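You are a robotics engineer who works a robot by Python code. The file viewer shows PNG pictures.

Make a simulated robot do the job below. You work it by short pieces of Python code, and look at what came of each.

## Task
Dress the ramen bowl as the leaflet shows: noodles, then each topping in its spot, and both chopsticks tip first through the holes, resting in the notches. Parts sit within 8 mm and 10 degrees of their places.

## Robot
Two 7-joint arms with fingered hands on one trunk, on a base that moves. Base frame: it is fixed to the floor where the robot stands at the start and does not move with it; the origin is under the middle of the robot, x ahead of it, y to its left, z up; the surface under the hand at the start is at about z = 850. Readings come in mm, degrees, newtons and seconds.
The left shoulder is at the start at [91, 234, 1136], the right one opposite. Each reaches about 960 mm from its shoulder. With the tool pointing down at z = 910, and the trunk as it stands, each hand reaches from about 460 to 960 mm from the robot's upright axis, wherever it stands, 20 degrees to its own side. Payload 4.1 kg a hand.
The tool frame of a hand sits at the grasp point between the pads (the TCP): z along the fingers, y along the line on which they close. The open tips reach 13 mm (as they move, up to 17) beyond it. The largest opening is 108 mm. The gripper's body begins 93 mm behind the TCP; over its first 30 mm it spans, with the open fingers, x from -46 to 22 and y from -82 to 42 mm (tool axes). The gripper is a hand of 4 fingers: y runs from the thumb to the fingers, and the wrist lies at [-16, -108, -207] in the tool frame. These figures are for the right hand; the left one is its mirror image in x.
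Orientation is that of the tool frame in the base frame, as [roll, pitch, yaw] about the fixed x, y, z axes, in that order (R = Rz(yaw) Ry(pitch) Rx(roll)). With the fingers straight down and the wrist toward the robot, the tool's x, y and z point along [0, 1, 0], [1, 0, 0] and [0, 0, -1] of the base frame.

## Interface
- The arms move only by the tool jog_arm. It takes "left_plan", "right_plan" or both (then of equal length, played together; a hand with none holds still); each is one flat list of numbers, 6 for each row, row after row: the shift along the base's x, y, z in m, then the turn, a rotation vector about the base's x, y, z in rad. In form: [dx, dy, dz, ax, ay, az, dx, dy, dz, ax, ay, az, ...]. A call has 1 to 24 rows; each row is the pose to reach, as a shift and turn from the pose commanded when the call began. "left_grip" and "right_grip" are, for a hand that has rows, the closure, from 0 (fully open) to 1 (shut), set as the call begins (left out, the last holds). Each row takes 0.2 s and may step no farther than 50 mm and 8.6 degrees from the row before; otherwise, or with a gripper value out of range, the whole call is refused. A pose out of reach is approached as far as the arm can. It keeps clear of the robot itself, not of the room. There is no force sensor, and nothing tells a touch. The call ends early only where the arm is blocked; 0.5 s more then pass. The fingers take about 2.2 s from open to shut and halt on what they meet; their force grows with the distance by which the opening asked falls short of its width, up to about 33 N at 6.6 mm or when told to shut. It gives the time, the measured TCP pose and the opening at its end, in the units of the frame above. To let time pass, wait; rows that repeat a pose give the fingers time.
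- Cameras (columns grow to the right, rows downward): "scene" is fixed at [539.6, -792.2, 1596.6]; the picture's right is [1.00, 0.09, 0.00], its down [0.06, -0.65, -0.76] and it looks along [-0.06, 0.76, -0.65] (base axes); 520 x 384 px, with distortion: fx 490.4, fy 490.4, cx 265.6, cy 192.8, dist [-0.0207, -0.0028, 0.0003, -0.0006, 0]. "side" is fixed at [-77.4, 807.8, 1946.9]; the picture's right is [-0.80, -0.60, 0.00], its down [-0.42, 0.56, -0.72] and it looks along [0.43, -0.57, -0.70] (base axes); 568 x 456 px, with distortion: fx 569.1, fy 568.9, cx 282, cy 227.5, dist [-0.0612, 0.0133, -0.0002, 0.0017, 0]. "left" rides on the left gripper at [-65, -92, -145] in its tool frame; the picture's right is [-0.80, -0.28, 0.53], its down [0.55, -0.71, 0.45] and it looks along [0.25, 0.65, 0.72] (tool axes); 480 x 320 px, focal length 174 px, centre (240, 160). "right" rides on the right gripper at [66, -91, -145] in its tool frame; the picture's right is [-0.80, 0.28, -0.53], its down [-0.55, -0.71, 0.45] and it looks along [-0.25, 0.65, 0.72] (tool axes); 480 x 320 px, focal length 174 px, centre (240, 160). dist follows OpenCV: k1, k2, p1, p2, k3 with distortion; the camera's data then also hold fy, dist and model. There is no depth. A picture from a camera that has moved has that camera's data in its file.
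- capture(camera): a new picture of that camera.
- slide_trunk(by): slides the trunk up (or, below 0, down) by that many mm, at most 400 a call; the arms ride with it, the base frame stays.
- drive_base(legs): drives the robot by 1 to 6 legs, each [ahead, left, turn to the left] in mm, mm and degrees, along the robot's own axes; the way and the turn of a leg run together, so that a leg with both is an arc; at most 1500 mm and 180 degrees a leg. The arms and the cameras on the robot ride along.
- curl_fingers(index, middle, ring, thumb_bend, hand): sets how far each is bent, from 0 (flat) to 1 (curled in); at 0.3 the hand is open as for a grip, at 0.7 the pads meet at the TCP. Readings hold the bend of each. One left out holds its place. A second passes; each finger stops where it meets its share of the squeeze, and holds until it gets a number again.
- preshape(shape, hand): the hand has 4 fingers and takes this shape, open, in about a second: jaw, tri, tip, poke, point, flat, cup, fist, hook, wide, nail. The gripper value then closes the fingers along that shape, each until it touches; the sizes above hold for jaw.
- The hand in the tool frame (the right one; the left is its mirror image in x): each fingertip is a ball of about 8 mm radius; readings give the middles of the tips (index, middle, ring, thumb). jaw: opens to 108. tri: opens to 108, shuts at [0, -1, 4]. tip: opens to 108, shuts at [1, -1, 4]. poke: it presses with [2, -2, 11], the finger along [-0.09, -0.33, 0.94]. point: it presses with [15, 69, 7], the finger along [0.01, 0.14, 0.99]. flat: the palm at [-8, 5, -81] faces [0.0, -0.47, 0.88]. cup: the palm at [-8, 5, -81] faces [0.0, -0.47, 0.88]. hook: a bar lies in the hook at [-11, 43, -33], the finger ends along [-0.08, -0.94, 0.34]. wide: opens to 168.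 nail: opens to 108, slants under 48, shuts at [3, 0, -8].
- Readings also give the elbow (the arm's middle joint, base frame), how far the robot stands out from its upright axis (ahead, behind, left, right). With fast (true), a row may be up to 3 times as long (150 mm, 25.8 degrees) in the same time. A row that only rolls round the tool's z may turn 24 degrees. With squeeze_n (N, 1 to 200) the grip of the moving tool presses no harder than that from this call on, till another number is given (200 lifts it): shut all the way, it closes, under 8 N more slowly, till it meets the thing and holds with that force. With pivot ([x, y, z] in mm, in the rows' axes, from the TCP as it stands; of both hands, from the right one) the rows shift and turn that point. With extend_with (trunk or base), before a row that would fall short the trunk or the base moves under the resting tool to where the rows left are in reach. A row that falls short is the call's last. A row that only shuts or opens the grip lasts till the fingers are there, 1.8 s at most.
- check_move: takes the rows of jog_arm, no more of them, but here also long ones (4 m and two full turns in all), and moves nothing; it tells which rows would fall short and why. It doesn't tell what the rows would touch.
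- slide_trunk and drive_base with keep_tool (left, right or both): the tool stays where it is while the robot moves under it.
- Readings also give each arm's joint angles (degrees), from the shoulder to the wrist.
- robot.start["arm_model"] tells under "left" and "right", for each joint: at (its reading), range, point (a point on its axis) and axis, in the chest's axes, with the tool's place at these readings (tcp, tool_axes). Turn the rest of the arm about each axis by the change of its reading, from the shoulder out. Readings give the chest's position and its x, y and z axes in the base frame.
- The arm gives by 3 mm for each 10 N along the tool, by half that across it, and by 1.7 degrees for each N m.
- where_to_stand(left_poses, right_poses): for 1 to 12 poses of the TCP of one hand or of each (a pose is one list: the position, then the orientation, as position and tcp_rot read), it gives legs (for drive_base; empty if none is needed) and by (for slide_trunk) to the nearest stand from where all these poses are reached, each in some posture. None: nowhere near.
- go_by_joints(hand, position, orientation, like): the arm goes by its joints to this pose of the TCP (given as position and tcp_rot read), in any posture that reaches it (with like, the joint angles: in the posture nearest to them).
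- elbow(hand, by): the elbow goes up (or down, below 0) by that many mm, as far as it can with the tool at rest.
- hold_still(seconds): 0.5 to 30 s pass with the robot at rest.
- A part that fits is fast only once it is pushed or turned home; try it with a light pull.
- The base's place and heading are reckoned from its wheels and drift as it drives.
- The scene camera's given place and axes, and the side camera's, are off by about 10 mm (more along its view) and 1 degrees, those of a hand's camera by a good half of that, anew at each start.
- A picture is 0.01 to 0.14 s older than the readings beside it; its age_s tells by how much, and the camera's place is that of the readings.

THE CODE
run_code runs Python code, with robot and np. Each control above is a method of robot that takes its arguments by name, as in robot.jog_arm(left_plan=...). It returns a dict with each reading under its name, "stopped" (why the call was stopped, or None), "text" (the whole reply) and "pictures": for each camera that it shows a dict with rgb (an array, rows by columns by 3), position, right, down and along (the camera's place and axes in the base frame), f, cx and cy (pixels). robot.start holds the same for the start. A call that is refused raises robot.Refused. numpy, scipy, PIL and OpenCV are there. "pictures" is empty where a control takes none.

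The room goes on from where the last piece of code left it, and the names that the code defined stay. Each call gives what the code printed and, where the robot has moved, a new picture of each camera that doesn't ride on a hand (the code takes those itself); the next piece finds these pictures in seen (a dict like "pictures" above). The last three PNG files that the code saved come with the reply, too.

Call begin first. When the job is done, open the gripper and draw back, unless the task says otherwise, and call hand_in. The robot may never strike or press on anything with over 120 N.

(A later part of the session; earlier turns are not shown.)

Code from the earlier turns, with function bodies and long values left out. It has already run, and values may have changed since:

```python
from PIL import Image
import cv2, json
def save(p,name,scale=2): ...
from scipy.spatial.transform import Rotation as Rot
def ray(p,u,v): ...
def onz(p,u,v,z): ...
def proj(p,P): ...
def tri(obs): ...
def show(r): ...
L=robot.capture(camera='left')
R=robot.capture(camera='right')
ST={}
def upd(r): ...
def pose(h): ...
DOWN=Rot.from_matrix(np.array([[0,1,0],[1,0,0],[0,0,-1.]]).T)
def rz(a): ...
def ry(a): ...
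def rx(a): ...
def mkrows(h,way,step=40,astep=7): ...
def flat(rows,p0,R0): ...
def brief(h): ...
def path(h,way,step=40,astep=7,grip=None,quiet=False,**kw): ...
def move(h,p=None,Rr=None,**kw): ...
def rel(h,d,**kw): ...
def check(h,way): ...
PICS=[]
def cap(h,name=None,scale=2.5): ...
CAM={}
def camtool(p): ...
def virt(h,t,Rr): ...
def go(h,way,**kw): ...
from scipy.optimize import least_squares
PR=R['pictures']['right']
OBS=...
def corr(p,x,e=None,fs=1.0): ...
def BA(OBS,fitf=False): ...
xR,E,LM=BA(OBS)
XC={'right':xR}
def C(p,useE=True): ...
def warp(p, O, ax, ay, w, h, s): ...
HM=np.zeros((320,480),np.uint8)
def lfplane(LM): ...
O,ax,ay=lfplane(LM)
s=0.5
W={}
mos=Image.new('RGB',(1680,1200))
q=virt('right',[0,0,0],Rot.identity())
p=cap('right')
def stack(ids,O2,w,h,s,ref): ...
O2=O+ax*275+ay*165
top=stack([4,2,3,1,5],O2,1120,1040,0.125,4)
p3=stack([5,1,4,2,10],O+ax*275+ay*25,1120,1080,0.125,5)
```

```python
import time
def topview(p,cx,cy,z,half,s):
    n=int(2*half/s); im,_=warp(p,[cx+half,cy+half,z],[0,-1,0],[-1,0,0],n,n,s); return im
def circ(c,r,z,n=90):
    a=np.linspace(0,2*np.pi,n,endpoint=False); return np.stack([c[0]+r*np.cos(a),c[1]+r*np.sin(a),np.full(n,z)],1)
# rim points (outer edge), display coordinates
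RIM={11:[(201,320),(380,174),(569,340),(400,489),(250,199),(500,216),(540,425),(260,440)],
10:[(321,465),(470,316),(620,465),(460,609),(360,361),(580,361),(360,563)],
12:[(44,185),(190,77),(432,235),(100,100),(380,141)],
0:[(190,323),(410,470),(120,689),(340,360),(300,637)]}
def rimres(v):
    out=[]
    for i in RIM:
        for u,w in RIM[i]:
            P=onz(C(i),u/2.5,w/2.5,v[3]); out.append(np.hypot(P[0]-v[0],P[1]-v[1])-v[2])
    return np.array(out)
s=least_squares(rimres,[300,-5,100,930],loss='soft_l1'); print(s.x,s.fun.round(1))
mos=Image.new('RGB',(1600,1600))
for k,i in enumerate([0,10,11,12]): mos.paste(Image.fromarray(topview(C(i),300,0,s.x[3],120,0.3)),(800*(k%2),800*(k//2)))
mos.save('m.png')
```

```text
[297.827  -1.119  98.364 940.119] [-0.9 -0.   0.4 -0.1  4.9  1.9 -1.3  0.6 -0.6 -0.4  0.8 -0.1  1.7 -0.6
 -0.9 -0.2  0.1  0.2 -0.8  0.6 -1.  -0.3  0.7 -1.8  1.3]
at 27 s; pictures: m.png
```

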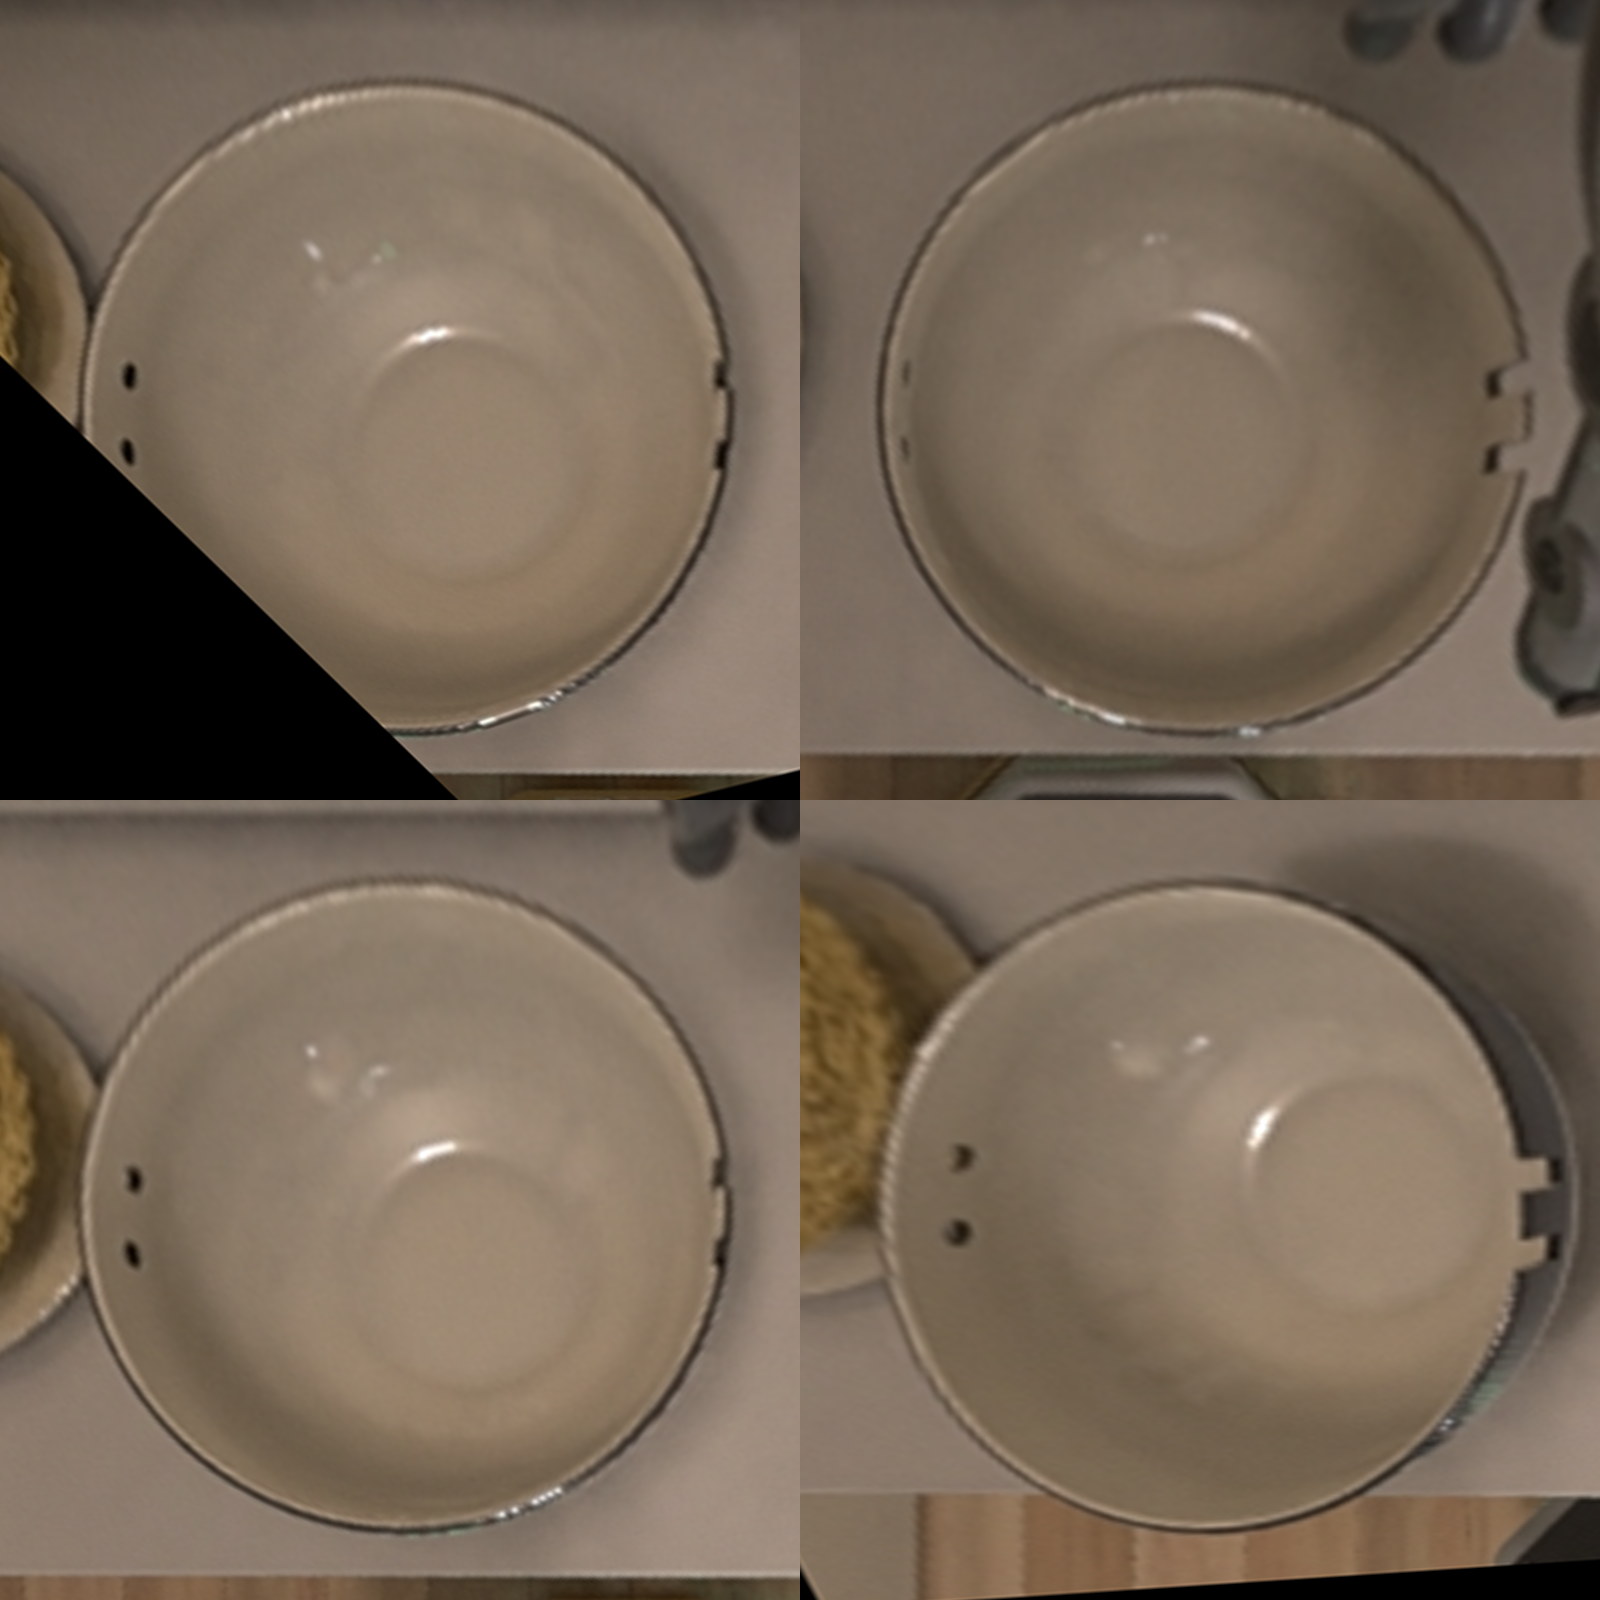

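```python
def crop(p,u0,v0,u1,v1,name,s=None,gam=0.8):
    im=p['rgb'][int(v0):int(v1),int(u0):int(u1)].astype(np.float32)
    im=np.clip((im/255)**gam*290,0,255).astype(np.uint8)
    s=s or 1100/max(im.shape[:2]); im=cv2.resize(im,None,fx=s,fy=s,interpolation=cv2.INTER_CUBIC)
    if name: Image.fromarray(im).save(name)
    return im
def settle(t=0.5): return upd(robot.hold_still(seconds=t))
Rv=rz(35)*ry(-35)*DOWN
for t in ([300,-200,920],[320,-190,900]):
    v=virt('right',t,Rv); print(v['position'],proj(v,[[298,0,900],[335,230,880]]).round())
go('right',[([450,-300,1030],DOWN),([330,-230,1000],rz(30)*ry(-20)*DOWN),([310,-230,920],Rv)]); settle(); p=cap('right','r.png')
crop(seen['scene'],120,110,270,240,'c.png')
```

```text
[ 132.954 -236.396  986.582] [[134. 108.]
 [ 92.  63.]]
[ 152.954 -226.396  966.582] [[131.  94.]
 [ 87.  51.]]
right t 29.9 [308.9, -228.8, 920.3] [144.9, 0.1, 124.9] w 107.8 J [6.9, 67.7, -39.6, 126.7, -9.8, -17.9, 66.2] elb [-104.9, -585.9, 1047.7] chest [-231.0, 1.2, 1208.9]  
pic 16 right
at 30 s; pictures: scene, side, r.png, c.png
```

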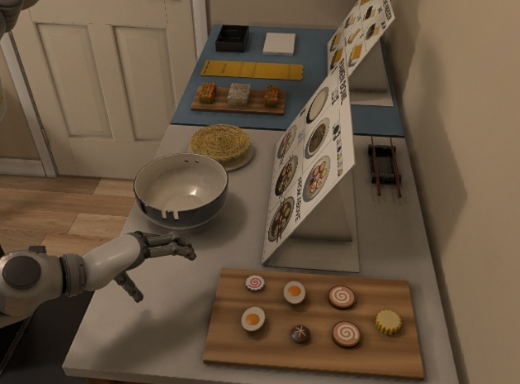

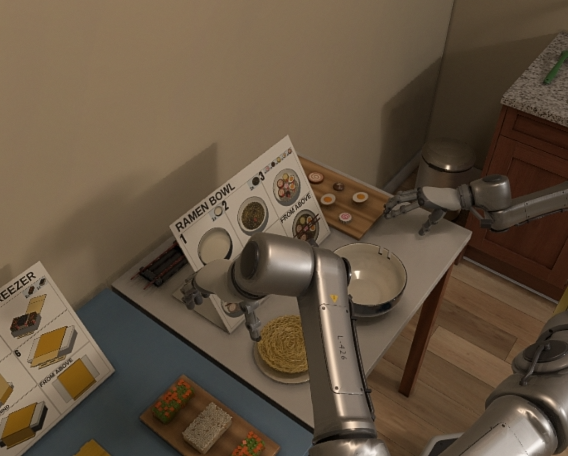

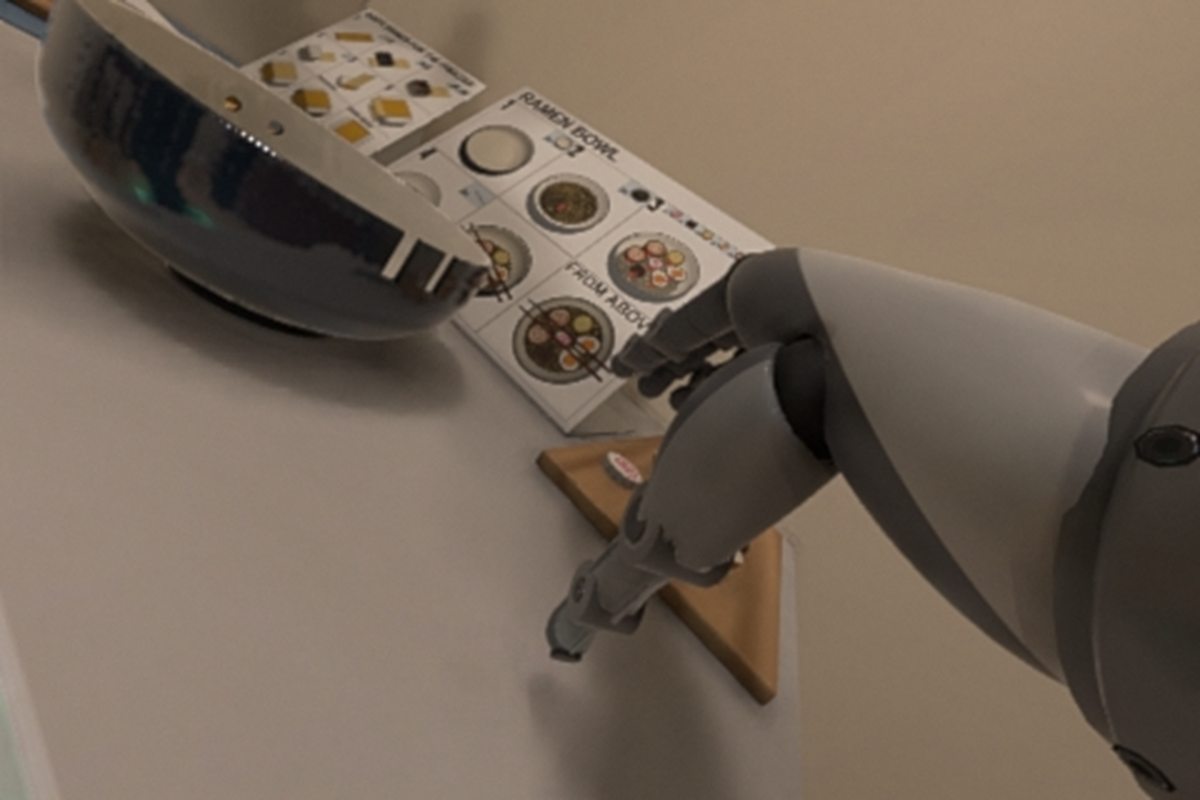

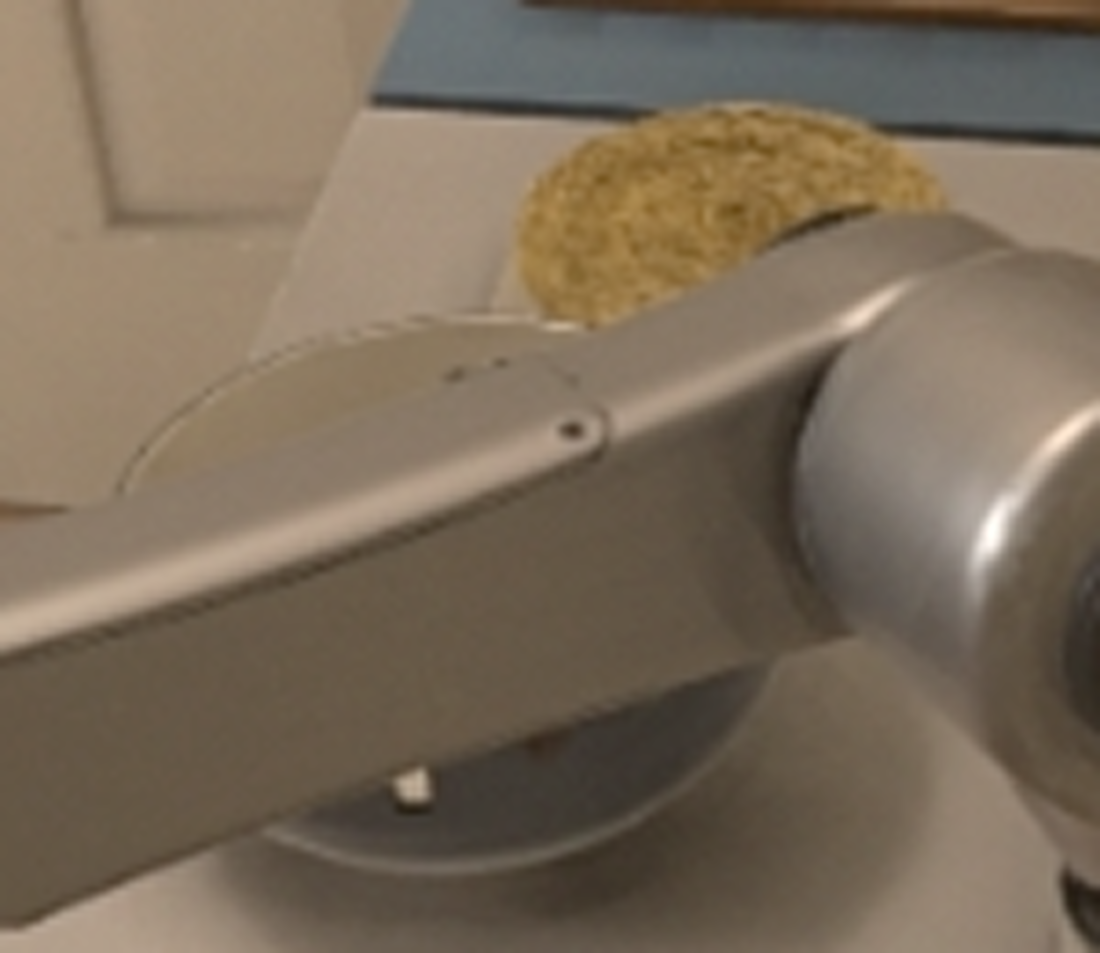

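```python
go('right',[([310,-260,1000],Rv),([310,-300,1080],DOWN)])
CAM['left']=(np.array([-65,-92,-145.]),CAM['left'][1])
go('left',[([380,290,1050],ry(15)*DOWN)]); settle(); p=cap('left','l.png')
Rv=ry(-35)*DOWN
go('left',[([260,370,1040],ry(-10)*DOWN),([240,370,930],Rv)]); settle(); p=cap('left','l2.png')
crop(seen['scene'],120,110,270,240,'c.png')
```

```text
right t 33.0 [310.1, -300.4, 1080.3] [-180.0, -0.1, 89.9] w 107.8 J [56.6, 87.2, -49.3, 140.9, 61.4, -75.1, 73.3] elb [-5.3, -592.3, 1258.8] chest [-230.1, 0.9, 1206.9]  
left t 35.4 [381.6, 288.9, 1052.1] [-165.2, 0.0, 89.9] w 107.4 J [59.3, 67.9, -44.8, 118.1, 71.6, -90.4, 58.7] elb [90.6, 539.2, 1195.4] chest [-230.1, -1.5, 1207.9]  
pic 17 left
left hand would fall short: row 1, 2 (row 1: joint 4 at its end (1 is at the shoulder); short by 24.0 mm and 4.0 degrees; another posture of the arm reaches the last pose; with extend_with the robot looks for a place from which the rows are in reach)
left fingertips at the last pose, as now bent (base frame): [[291.0, 362.0, 961.0], [291.0, 381.0, 961.0], [289.0, 399.0, 965.0], [189.0, 378.0, 893.0]]
Traceback (most recent call last):
  File "code15", line 6, in <module>
    go('left',[([260,370,1040],ry(-10)*DOWN),([240,370,930],Rv)]); settle(); p=cap('left','l2.png')
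    ~~^^^^^^^^^^^^^^^^^^^^^^^^^^^^^^^^^^^^^^^^^^^^^^^^^^^^^^^^^^^
  File "code9", line 4, in go
    if not t.startswith('every row'): print(t); raise Exception('unreach')
                                                ^^^^^^^^^^^^^^^^^^^^^^^^^^
Exception: unreach
at 36 s; pictures: scene, side, l.png
```

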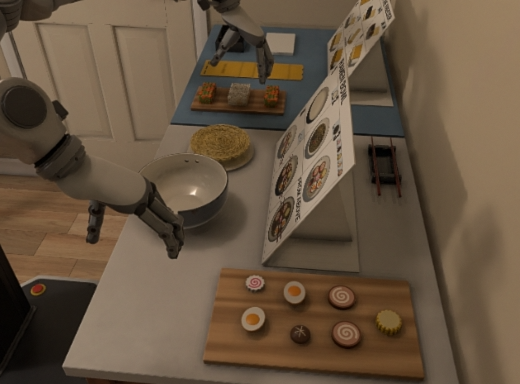

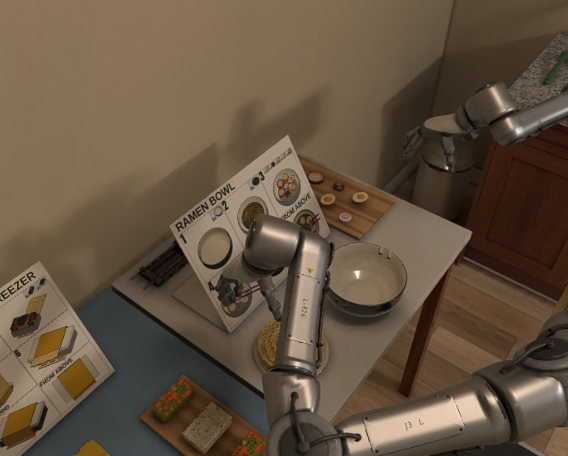

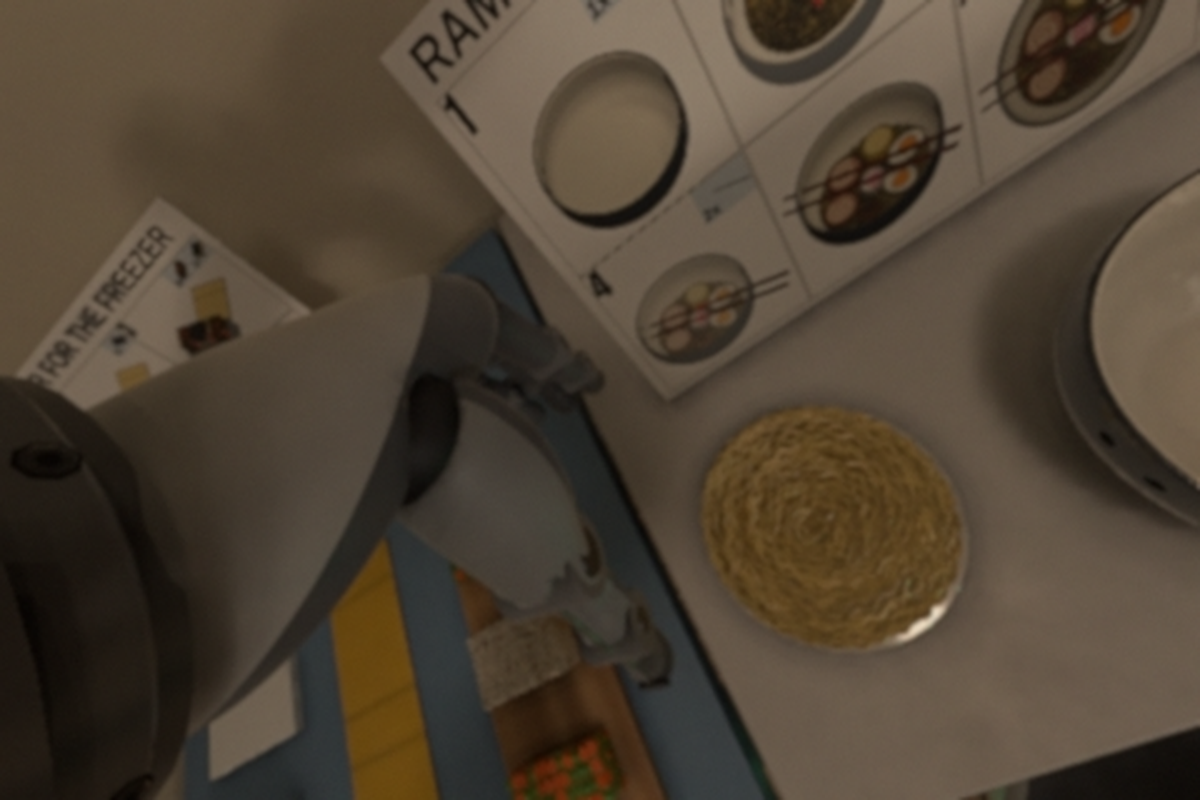

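```python
Rv=rz(-15)*ry(-32)*DOWN
way=[([350,380,1040],rz(-8)*ry(-10)*DOWN),([320,380,930],Rv)]
v=virt('left',way[-1][0],Rv); print(v['position'],proj(v,[[335,230,880]]).round())
go('left',way); settle(); p=cap('left','l2.png')
crop(seen['scene'],120,110,270,240,'c.png')
```

```text
[ 153.595  357.295 1004.214] [[361. 140.]]
left t 38.4 [318.9, 380.7, 928.6] [148.0, 0.1, 75.1] w 107.6 J [-9.5, 69.9, -17.4, 125.0, 0.3, -23.6, 63.4] elb [-177.5, 598.3, 1064.0] chest [-231.2, 1.3, 1204.0]  
pic 18 left
at 39 s; pictures: scene, side, l2.png, c.png
```

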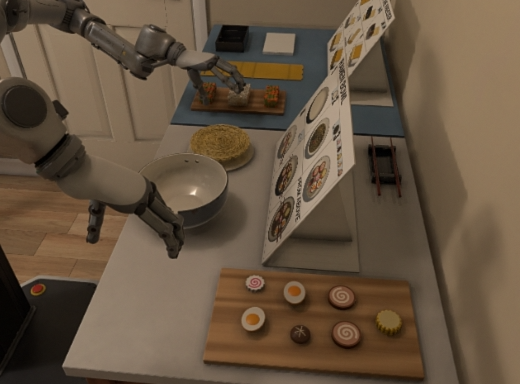

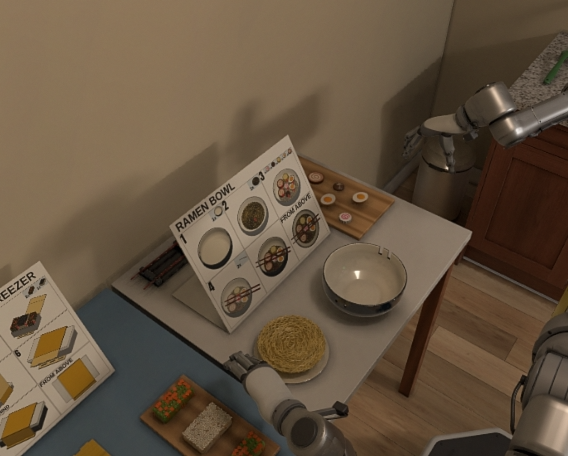

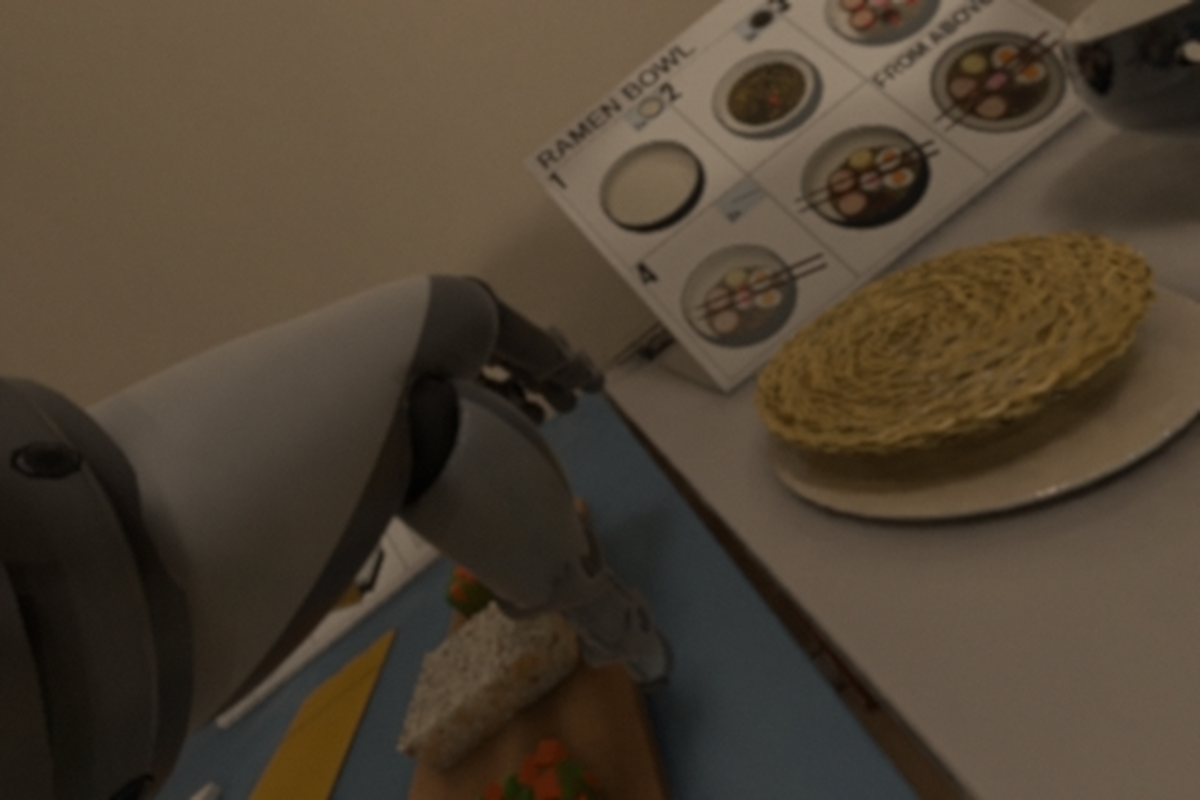

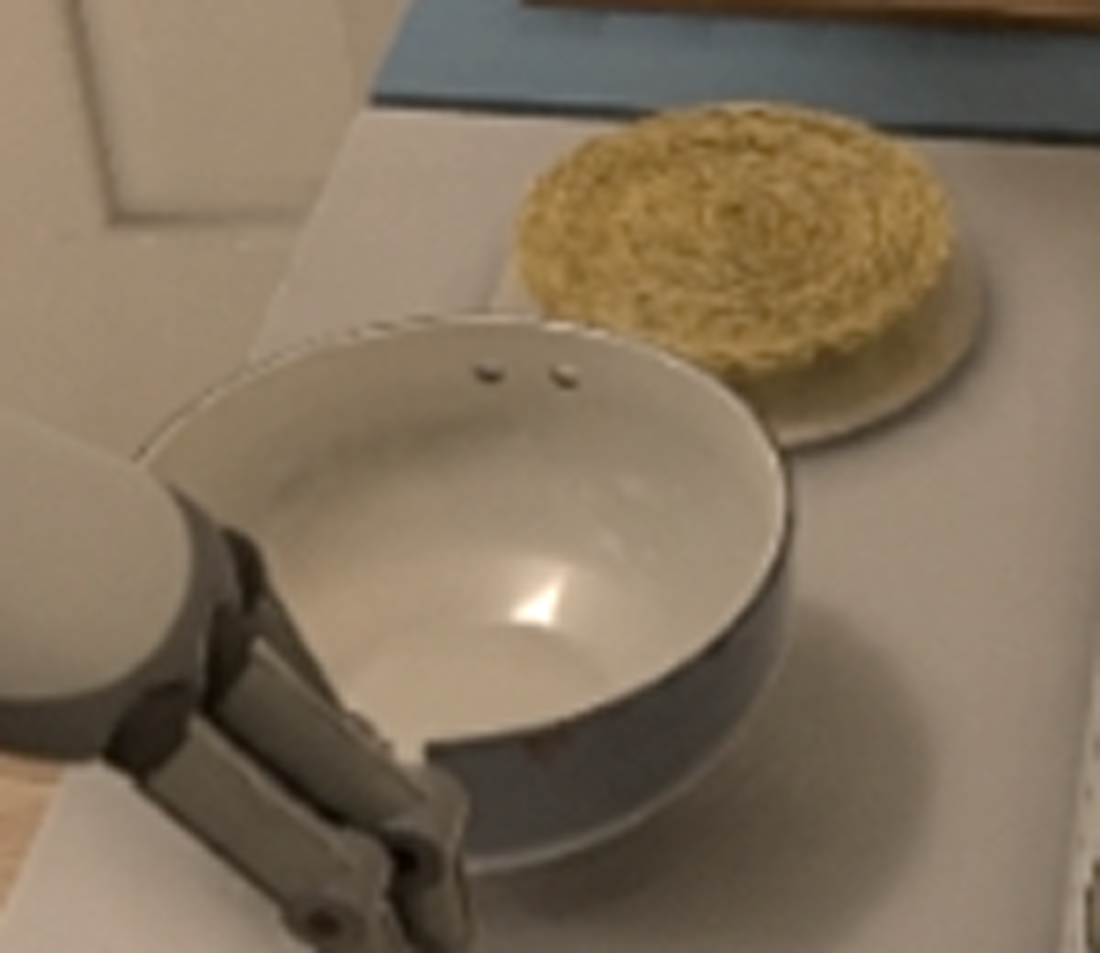

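```python
PL=L['pictures']['left']; PL['cam']='left'; PL['id']=len(PICS); PICS.append(PL); print(PL['id'])
for c in('scene','side'):
    p=cap(c)
OBS[19]=dict(TR=(883,145),BR=(998,400),BL=(673,573),X12=(708,441),X23=(818,384),nar=(1067,363),NL=(1093,440),y1=(1025,301),y2=(1164,299),c2=(1017,226),corn=(944,210),FR=(985,161))
OBS[8]=dict(TL=(686,163),BL=(833,403),X12=(907,212),X23=(1061,117))
OBS[17]=dict(TL=(381,58),BL=(669,400),X12=(743,150))
OBS[18]=dict(TL=(523,163),BL=(726,393),X12=(750,174),X23=(869,81))
OBS[16]=dict(TL=(523,86),BR=(568,433),NL=(536,458),A=(277,128),B=(233,104),nar=(624,467))
HML=HM[:,::-1].copy(); HML=cv2.dilate(HML,np.ones((13,13)))
def valid(p,uv):
    h,w=p['rgb'].shape[:2]
    ok=(uv[...,0]>2)&(uv[...,0]<w-3)&(uv[...,1]>2)&(uv[...,1]<h-3)
    if p['cam'] in('left','right'): ok&=cv2.remap(HM if p['cam']=='right' else HML,uv[...,0],uv[...,1],cv2.INTER_NEAREST)==0
    return ok
def norm(im,ok,sg=25):
    a=im.astype(np.float32).mean(2)*ok; m=cv2.GaussianBlur(a,(0,0),sg)/(cv2.GaussianBlur(ok.astype(np.float32),(0,0),sg)+1e-6)
    return np.where(ok,a/(m+3),1).astype(np.float32)
def mkref(ids):
    acc=0;ws=0
    for i in ids:
        im,uv=warp(C(i),O,ax,ay,840,600,0.5); ok=valid(PICS[i],uv)
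        J=np.stack([np.gradient(uv[...,0],axis=1),np.gradient(uv[...,0],axis=0),np.gradient(uv[...,1],axis=1),np.gradient(uv[...,1],axis=0)],-1)
        det=np.clip(np.abs(J[...,0]*J[...,3]-J[...,1]*J[...,2]),0,0.12)*ok
        wt=cv2.GaussianBlur(cv2.erode(ok.astype(np.float32),np.ones((15,15))),(0,0),4)*det
        acc=acc+norm(im,ok)*wt; ws=ws+wt
    return np.where(ws>1e-6,acc/(ws+1e-12),1).astype(np.float32)
REF=mkref([14,0,1,2,3,4,5,6,9,10,11,12,16])
GRID=[(x,y) for x in range(45,800,62) for y in range(45,570,62)]
def match(q,rad=14,half=28,thr=0.8):
    im,uv=warp(q,O,ax,ay,840,600,0.5); ok=valid(q,uv); n=norm(im,ok); out={}
    J=np.abs(np.gradient(uv[...,0],axis=1)*np.gradient(uv[...,1],axis=0)-np.gradient(uv[...,0],axis=0)*np.gradient(uv[...,1],axis=1))
    for (x,y) in GRID:
        x0,y0,x1,y1=x-half-rad,y-half-rad,x+half+rad,y+half+rad
        if x0<0 or y0<0 or x1>840 or y1>600 or not ok[y0:y1,x0:x1].all(): continue
        T=REF[y-half:y+half,x-half:x+half]
        gx,gy=np.gradient(cv2.GaussianBlur(T,(0,0),2)); ev=np.linalg.eigvalsh([[np.mean(gx*gx),np.mean(gx*gy)],[np.mean(gx*gy),np.mean(gy*gy)]])
        if ev[0]<6e-5: continue
        m=cv2.matchTemplate(n[y0:y1,x0:x1],T,cv2.TM_CCOEFF_NORMED); _,mx,_,(a,b)=cv2.minMaxLoc(m)
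        if mx<thr or min(a,b)==0 or max(a,b)==2*rad: continue
        da=(m[b,a-1]-m[b,a+1])/(2*(m[b,a-1]-2*mx+m[b,a+1])); db=(m[b-1,a]-m[b+1,a])/(2*(m[b-1,a]-2*mx+m[b+1,a]))
        out[(x,y)]=proj(q,O+ax*(x+a+da-rad)*.5+ay*(y+b+db-rad)*.5)[0]
    return out
from scipy.sparse import lil_matrix
TIPOBS={'right':[([8.4,61.4,4.3],(624,366)),([-10.7,61.5,3.9],(651,385)),([-8,-61.3,1.8],(567,638))],'left':[([-8.6,61.5,4.2],(593,380)),([10.5,62,3.9],(563,399)),([7.3,-60.8,3],(651,663))]}
def BA2(OBS,MAT):
    global O,ax,ay
    ids=sorted(set(OBS)|set(MAT)); names=sorted({n for i in OBS for n in OBS[i]}); cams=['right','left','scene','side']
    X0=np.array([LM[n] if n in LM else tri([(C(i),OBS[i][n][0]/2.5,OBS[i][n][1]/2.5) for i in OBS if n in OBS[i]])[0] for n in names])
    ne=24+9
    def plane(v):
        Rr=Rot.from_rotvec(np.radians(v[27:30])); a=Rr.apply(ax)*(1+v[30]/100); b=Rr.apply(ay+ax*v[32]/100)*(1+v[31]/100)
        return O+v[24:27],a,b
    def res(v):
        xs=dict(zip(cams,v[:24].reshape(4,6))); Ee=v[ne:ne+6*len(ids)].reshape(-1,6); X=v[ne+6*len(ids):].reshape(-1,3)
        out=[(v[:24].reshape(4,6)/np.array([[6]*3+[.7]*3]*2+[[15]*3+[1]*3]*2)).ravel(),v[24:33]/10]
        o,a,b=plane(v)
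        for k,i in enumerate(ids):
            q=corr(PICS[i],xs[PICS[i]['cam']],Ee[k])
            if i in OBS:
                ns=list(OBS[i]); out.append(((proj(q,X[[names.index(n) for n in ns]])-np.array([OBS[i][n] for n in ns])/2.5)/0.6).ravel())
            if MAT.get(i):
                G=np.array(list(MAT[i]))*.5; out.append(((proj(q,o+G[:,:1]*a+G[:,1:]*b)-np.array(list(MAT[i].values())))/0.25).ravel())
            f=1 if PICS[i]['cam'] in('left','right') else .01
            out+= [Ee[k,:3]/0.8/f,Ee[k,3:]/0.15/f]
        for h in TIPOBS:
            q=corr(virt(h,[0,0,0],Rot.identity()),xs[h]); out.append(((proj(q,[t for t,_ in TIPOBS[h]])-np.array([u for _,u in TIPOBS[h]])/2.5)/1.5).ravel())
        return np.concatenate(out)
    v0=np.r_[np.concatenate([XC.get(c,np.zeros(6)) for c in cams]),np.zeros(9),np.concatenate([E.get(i,np.zeros(6)) for i in ids]),X0.ravel()]
    s=least_squares(res,v0,loss='soft_l1',max_nfev=25,x_scale='jac'); v=s.x; sd=np.sqrt(np.diag(np.linalg.pinv(s.jac.T@s.jac)))
    for k,c in enumerate(cams): XC[c]=v[6*k:6*k+6]; print(c,XC[c].round(2),sd[6*k:6*k+6].round(2))
    print('rms',np.sqrt(np.mean(s.fun**2)),v[24:33])
    E.update(zip(ids,v[ne:ne+6*len(ids)].reshape(-1,6))); LM.update(zip(names,v[ne+6*len(ids):].reshape(-1,3)))
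    O,ax,ay=plane(v)
t=time.time()
BA2(OBS,{}); print(time.time()-t)
ids=[0,1,2,3,4,5,6,9,10,11,12,14,16,7,8,17,18,19]
MAT={i:match(C(i)) for i in ids}; print({i:len(MAT[i]) for i in MAT})
BA2(OBS,MAT); print(time.time()-t)
for k in LM: print(k,LM[k].round(1))
Image.fromarray(np.clip(REF*180,0,255).astype(np.uint8)).save('ref.png')
save(PICS[20],'sc.png',2.5); save(PICS[21],'s.png',2.5)
```

```text
19
pic 20 scene
pic 21 side
right [-2.28  6.42 -0.7  -0.35 -0.02 -0.51] [1.04 1.   1.08 0.15 0.14 0.16]
left [-3.82 -2.71  0.27 -0.35 -0.3  -0.07] [1.23 1.8  1.83 0.27 0.24 0.18]
scene [-0.  0.  0.  0.  0.  0.] [15. 15. 15.  1.  1.  1.]
side [-0.  0.  0. -0. -0.  0.] [15. 15. 15.  1.  1.  1.]
rms 0.6306262761935341 [-0. -0. -0.  0.  0.  0.  0. -0.  0.]
7.019845724105835
{0: 59, 1: 21, 2: 15, 3: 7, 4: 14, 5: 18, 6: 51, 9: 37, 10: 36, 11: 34, 12: 52, 14: 55, 16: 49, 7: 51, 8: 51, 17: 31, 18: 58, 19: 52}
right [-1.91  6.17 -1.81 -0.41 -0.18 -0.5 ] [0.81 0.79 0.95 0.11 0.11 0.1 ]
left [-2.77 -0.92  0.05 -0.19 -0.41 -0.11] [1.01 1.03 1.13 0.14 0.13 0.11]
scene [-0. -0. -0.  0.  0.  0.] [15. 15. 15.  1.  1.  1.]
side [ 0. -0. -0.  0. -0.  0.] [15. 15. 15.  1.  1.  1.]
rms 0.6081951752171614 [-0.342 -0.192  1.436  0.068  0.318  0.028 -0.073 -0.398  0.172]
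32.00497531890869
A [311.7  91.4 923.7]
B [287.8  92.2 923.1]
BL [480.5 278.7 854.1]
BR [ 481.1 -140.   854.7]
FL [ 761.5 -161.9  863.3]
FR [ 759.2 -356.1  867. ]
NL [ 404.7 -162.7  857.3]
NR [ 406.7 -360.   860.5]
TR [ 629.  -139.4 1114.9]
X12 [549.3 135.8 975. ]
X23 [548.9   2.7 974.7]
c1 [ 633.4 -215.   871.9]
c2 [ 638.5 -292.4  874.2]
corn [ 712.1 -264.5  880.2]
nar [ 473.7 -200.1  871.8]
y1 [ 547.6 -221.2  883.3]
y2 [ 479.6 -288.   882.9]
TL [ 630.9  279.2 1114.5]
at 39 s; pictures: ref.png, sc.png, s.png
```

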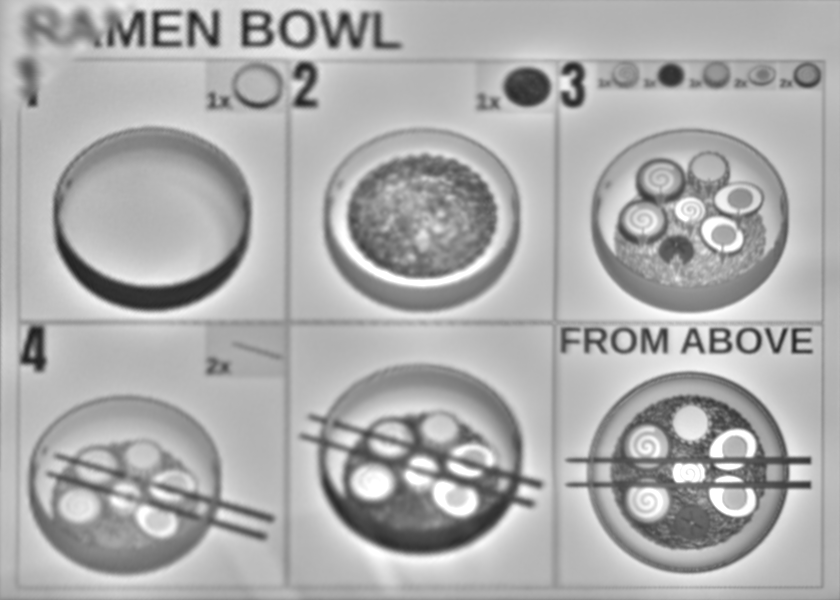

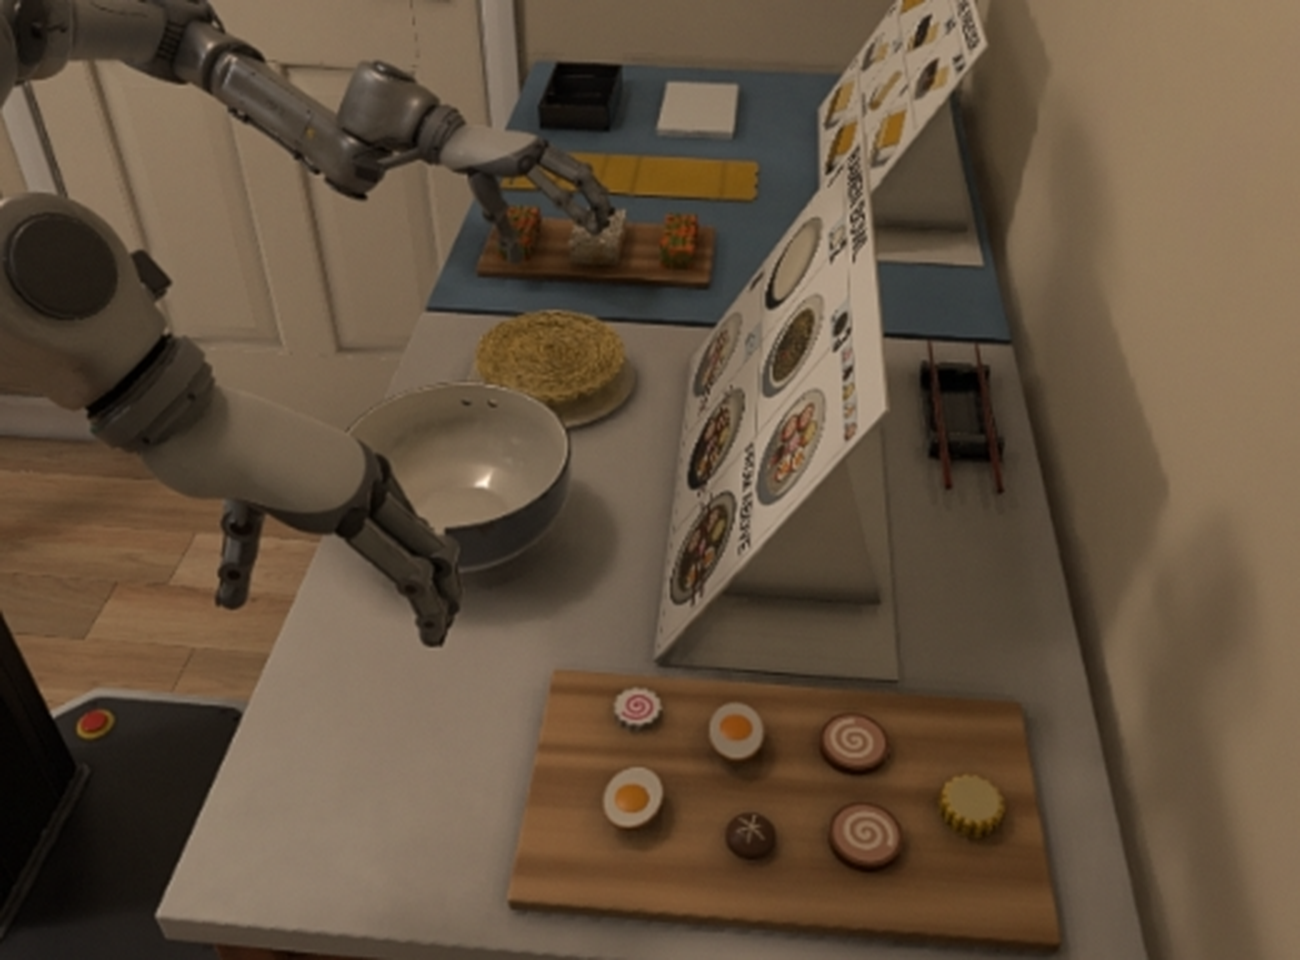

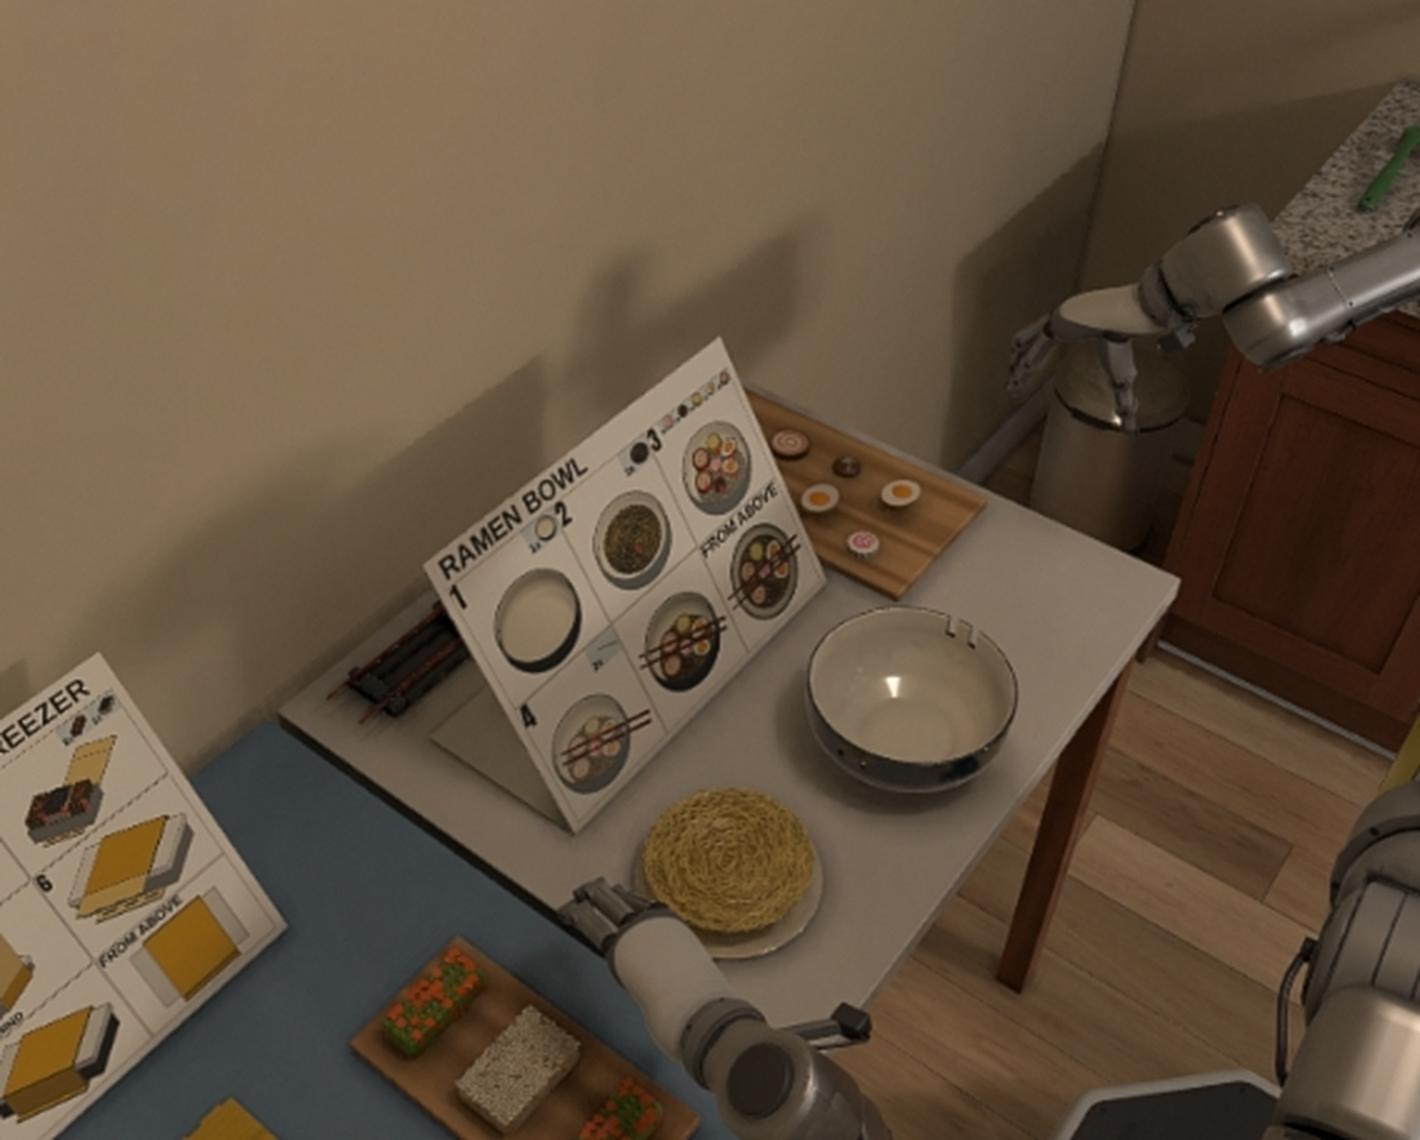

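```python
OBS[20]=dict(BR=(655,659),TR=(887,409),NL=(554,670),NR=(510,902),FL=(1022,702),FR=(1057,941),nar=(637,706),y1=(736,728),y2=(631,797),c1=(855,739),c2=(866,832),corn=(971,798),A=(491,403),B=(466,401),mush=(751,829),TNR=(158,918))
OBS[21]=dict(TL=(423,565),TR=(719,337),BR=(827,583),BL=(575,832),NL=(897,594),NR=(987,503),nar=(862,541),y1=(820,498),y2=(902,491),c1=(790,441),mush=(847,463),TNR=(1179,580))
OBS[10]['TNR']=(741,769); OBS[13]['mush']=(488,467); OBS[5]['mush']=(545,769); OBS[4]['mush']=(675,655)
BA2(OBS,MAT)
MAT[21]=match(C(21)); print(len(MAT[21])); BA2(OBS,MAT)
for k in LM: print(k,LM[k].round(1),end='; ')
def outline(p,mask_fn,seed):
    im=cv2.GaussianBlur(cv2.resize(p['rgb'].astype(np.float32),None,fx=3,fy=3,interpolation=cv2.INTER_CUBIC),(0,0),2)
    m=mask_fn(im).astype(np.uint8); m=cv2.morphologyEx(m,cv2.MORPH_CLOSE,np.ones((7,7)))
    n,lab=cv2.connectedComponents(m); l=lab[int(seed[1]*3),int(seed[0]*3)]
    cs,_=cv2.findContours((lab==l).astype(np.uint8),cv2.RETR_EXTERNAL,cv2.CHAIN_APPROX_NONE)
    return (max(cs,key=len)[:,0]+.5)/3
def overlay(p,curves,box=None,name=None,s=None,pts=None,gam=0.8):
    h,w=p['rgb'].shape[:2]
    uv=[proj(p,c) for c in curves]
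    if box is None:
        a=np.concatenate(uv); box=(a[:,0].min()-12,a[:,1].min()-12,a[:,0].max()+12,a[:,1].max()+12)
    box=[int(max(0,box[0])),int(max(0,box[1])),int(min(w,box[2])),int(min(h,box[3]))]
    s=s or 780/max(box[2]-box[0],box[3]-box[1]); im=crop(p,*box,None,s,gam)
    cols=[(0,255,0),(0,200,255),(255,0,255),(255,255,0),(255,0,0),(0,0,255)]
    for k,c in enumerate(uv):
        for u in c: cv2.circle(im,(int((u[0]-box[0])*s),int((u[1]-box[1])*s)),1 if len(c)>8 else 3,cols[k%6],-1)
    if name: Image.fromarray(im).save(name)
    return im
def mosaic(ims,name,cols=2):
    w=max(i.shape[1] for i in ims); rows=[ims[k:k+cols] for k in range(0,len(ims),cols)]
    m=Image.new('RGB',(w*min(cols,len(ims)),sum(max(i.shape[0] for i in r) for r in rows))); y=0
    for r in rows:
        for k,i in enumerate(r): m.paste(Image.fromarray(i),(w*k,y))
        y+=max(i.shape[0] for i in r)
    m.save(name)
yel=lambda im:(im[...,2]<0.52*im[...,0])&(im[...,1]>0.62*im[...,0])
NO={i:outline(PICS[i],yel,proj(C(i),[335,228,885])[0]) for i in [10,17,8,21,19]}
def nres(v):
    out=[]
    for i in NO:
        q=C(i)
        for u,w in NO[i][::12]:
            P=onz(q,u,w,v[3]); out.append(np.hypot(P[0]-v[0],P[1]-v[1])-v[2])
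    return np.array(out)
s=least_squares(nres,[335,228,75,885],loss='cauchy'); NEST=s.x; print('nest',s.x,np.median(abs(s.fun)))
mosaic([overlay(C(i),[circ(NEST,NEST[2],NEST[3])]) for i in [10,17,18,12,20,21]],'m.png')
```

```text
right [-1.88  6.17 -1.71 -0.42 -0.18 -0.49] [0.8  0.78 0.94 0.11 0.1  0.09]
left [-2.8  -1.08  0.19 -0.2  -0.4  -0.11] [1.   1.03 1.12 0.14 0.13 0.11]
scene [ 1.17 -7.07 13.86 -0.1   0.14 -0.47] [4.77 4.66 2.87 0.29 0.28 0.2 ]
side [  2.14  -0.33 -17.4   -0.33  -0.35  -0.45] [7.77 7.87 5.49 0.31 0.3  0.24]
rms 0.987821718859826 [ 0.132 -0.106 -0.073  0.002  0.013 -0.007 -0.009 -0.007  0.003]
73
right [-1.89  6.18 -1.77 -0.42 -0.18 -0.48] [0.81 0.78 0.94 0.11 0.1  0.09]
left [-2.72 -1.2   0.05 -0.22 -0.42 -0.1 ] [1.01 1.03 1.12 0.13 0.13 0.11]
scene [ 0.92 -7.11 14.06 -0.1   0.15 -0.46] [4.75 4.64 2.84 0.28 0.28 0.2 ]
side [ -2.26  10.4  -14.38   0.12  -0.17  -0.1 ] [3.14 3.06 2.4  0.12 0.13 0.11]
rms 0.9827141184515354 [-0.051 -0.052  0.131  0.018 -0.003  0.011 -0.009  0.02  -0.002]
A [311.7  91.2 923.7]; B [287.8  92.1 923.1]; BL [480.7 278.7 854.3]; BR [ 481. -140.  855.]; FL [ 762.6 -161.8  862.6]; FR [ 760.1 -357.4  864.7]; NL [ 404.6 -162.6  858.3]; NR [ 406.4 -359.9  860.1]; TR [ 629.7 -139.5 1114.8]; X12 [549.4 135.7 975. ]; X23 [549.    2.7 974.6]; c1 [ 633.3 -215.3  872.1]; c2 [ 639.5 -292.9  872.5]; corn [ 711.7 -264.6  880.4]; nar [ 473.6 -200.1  872.1]; y1 [ 547.6 -221.3  883.2]; y2 [ 479.3 -287.8  883.5]; TL [ 630.6  278.9 1114.5]; TNR [ 175.5 -387.1  848.2]; mush [ 562.2 -300.9  877.5]; nest [340.655 230.107  76.499 881.742] 0.7188156044691283
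at 39 s; pictures: m.png
```

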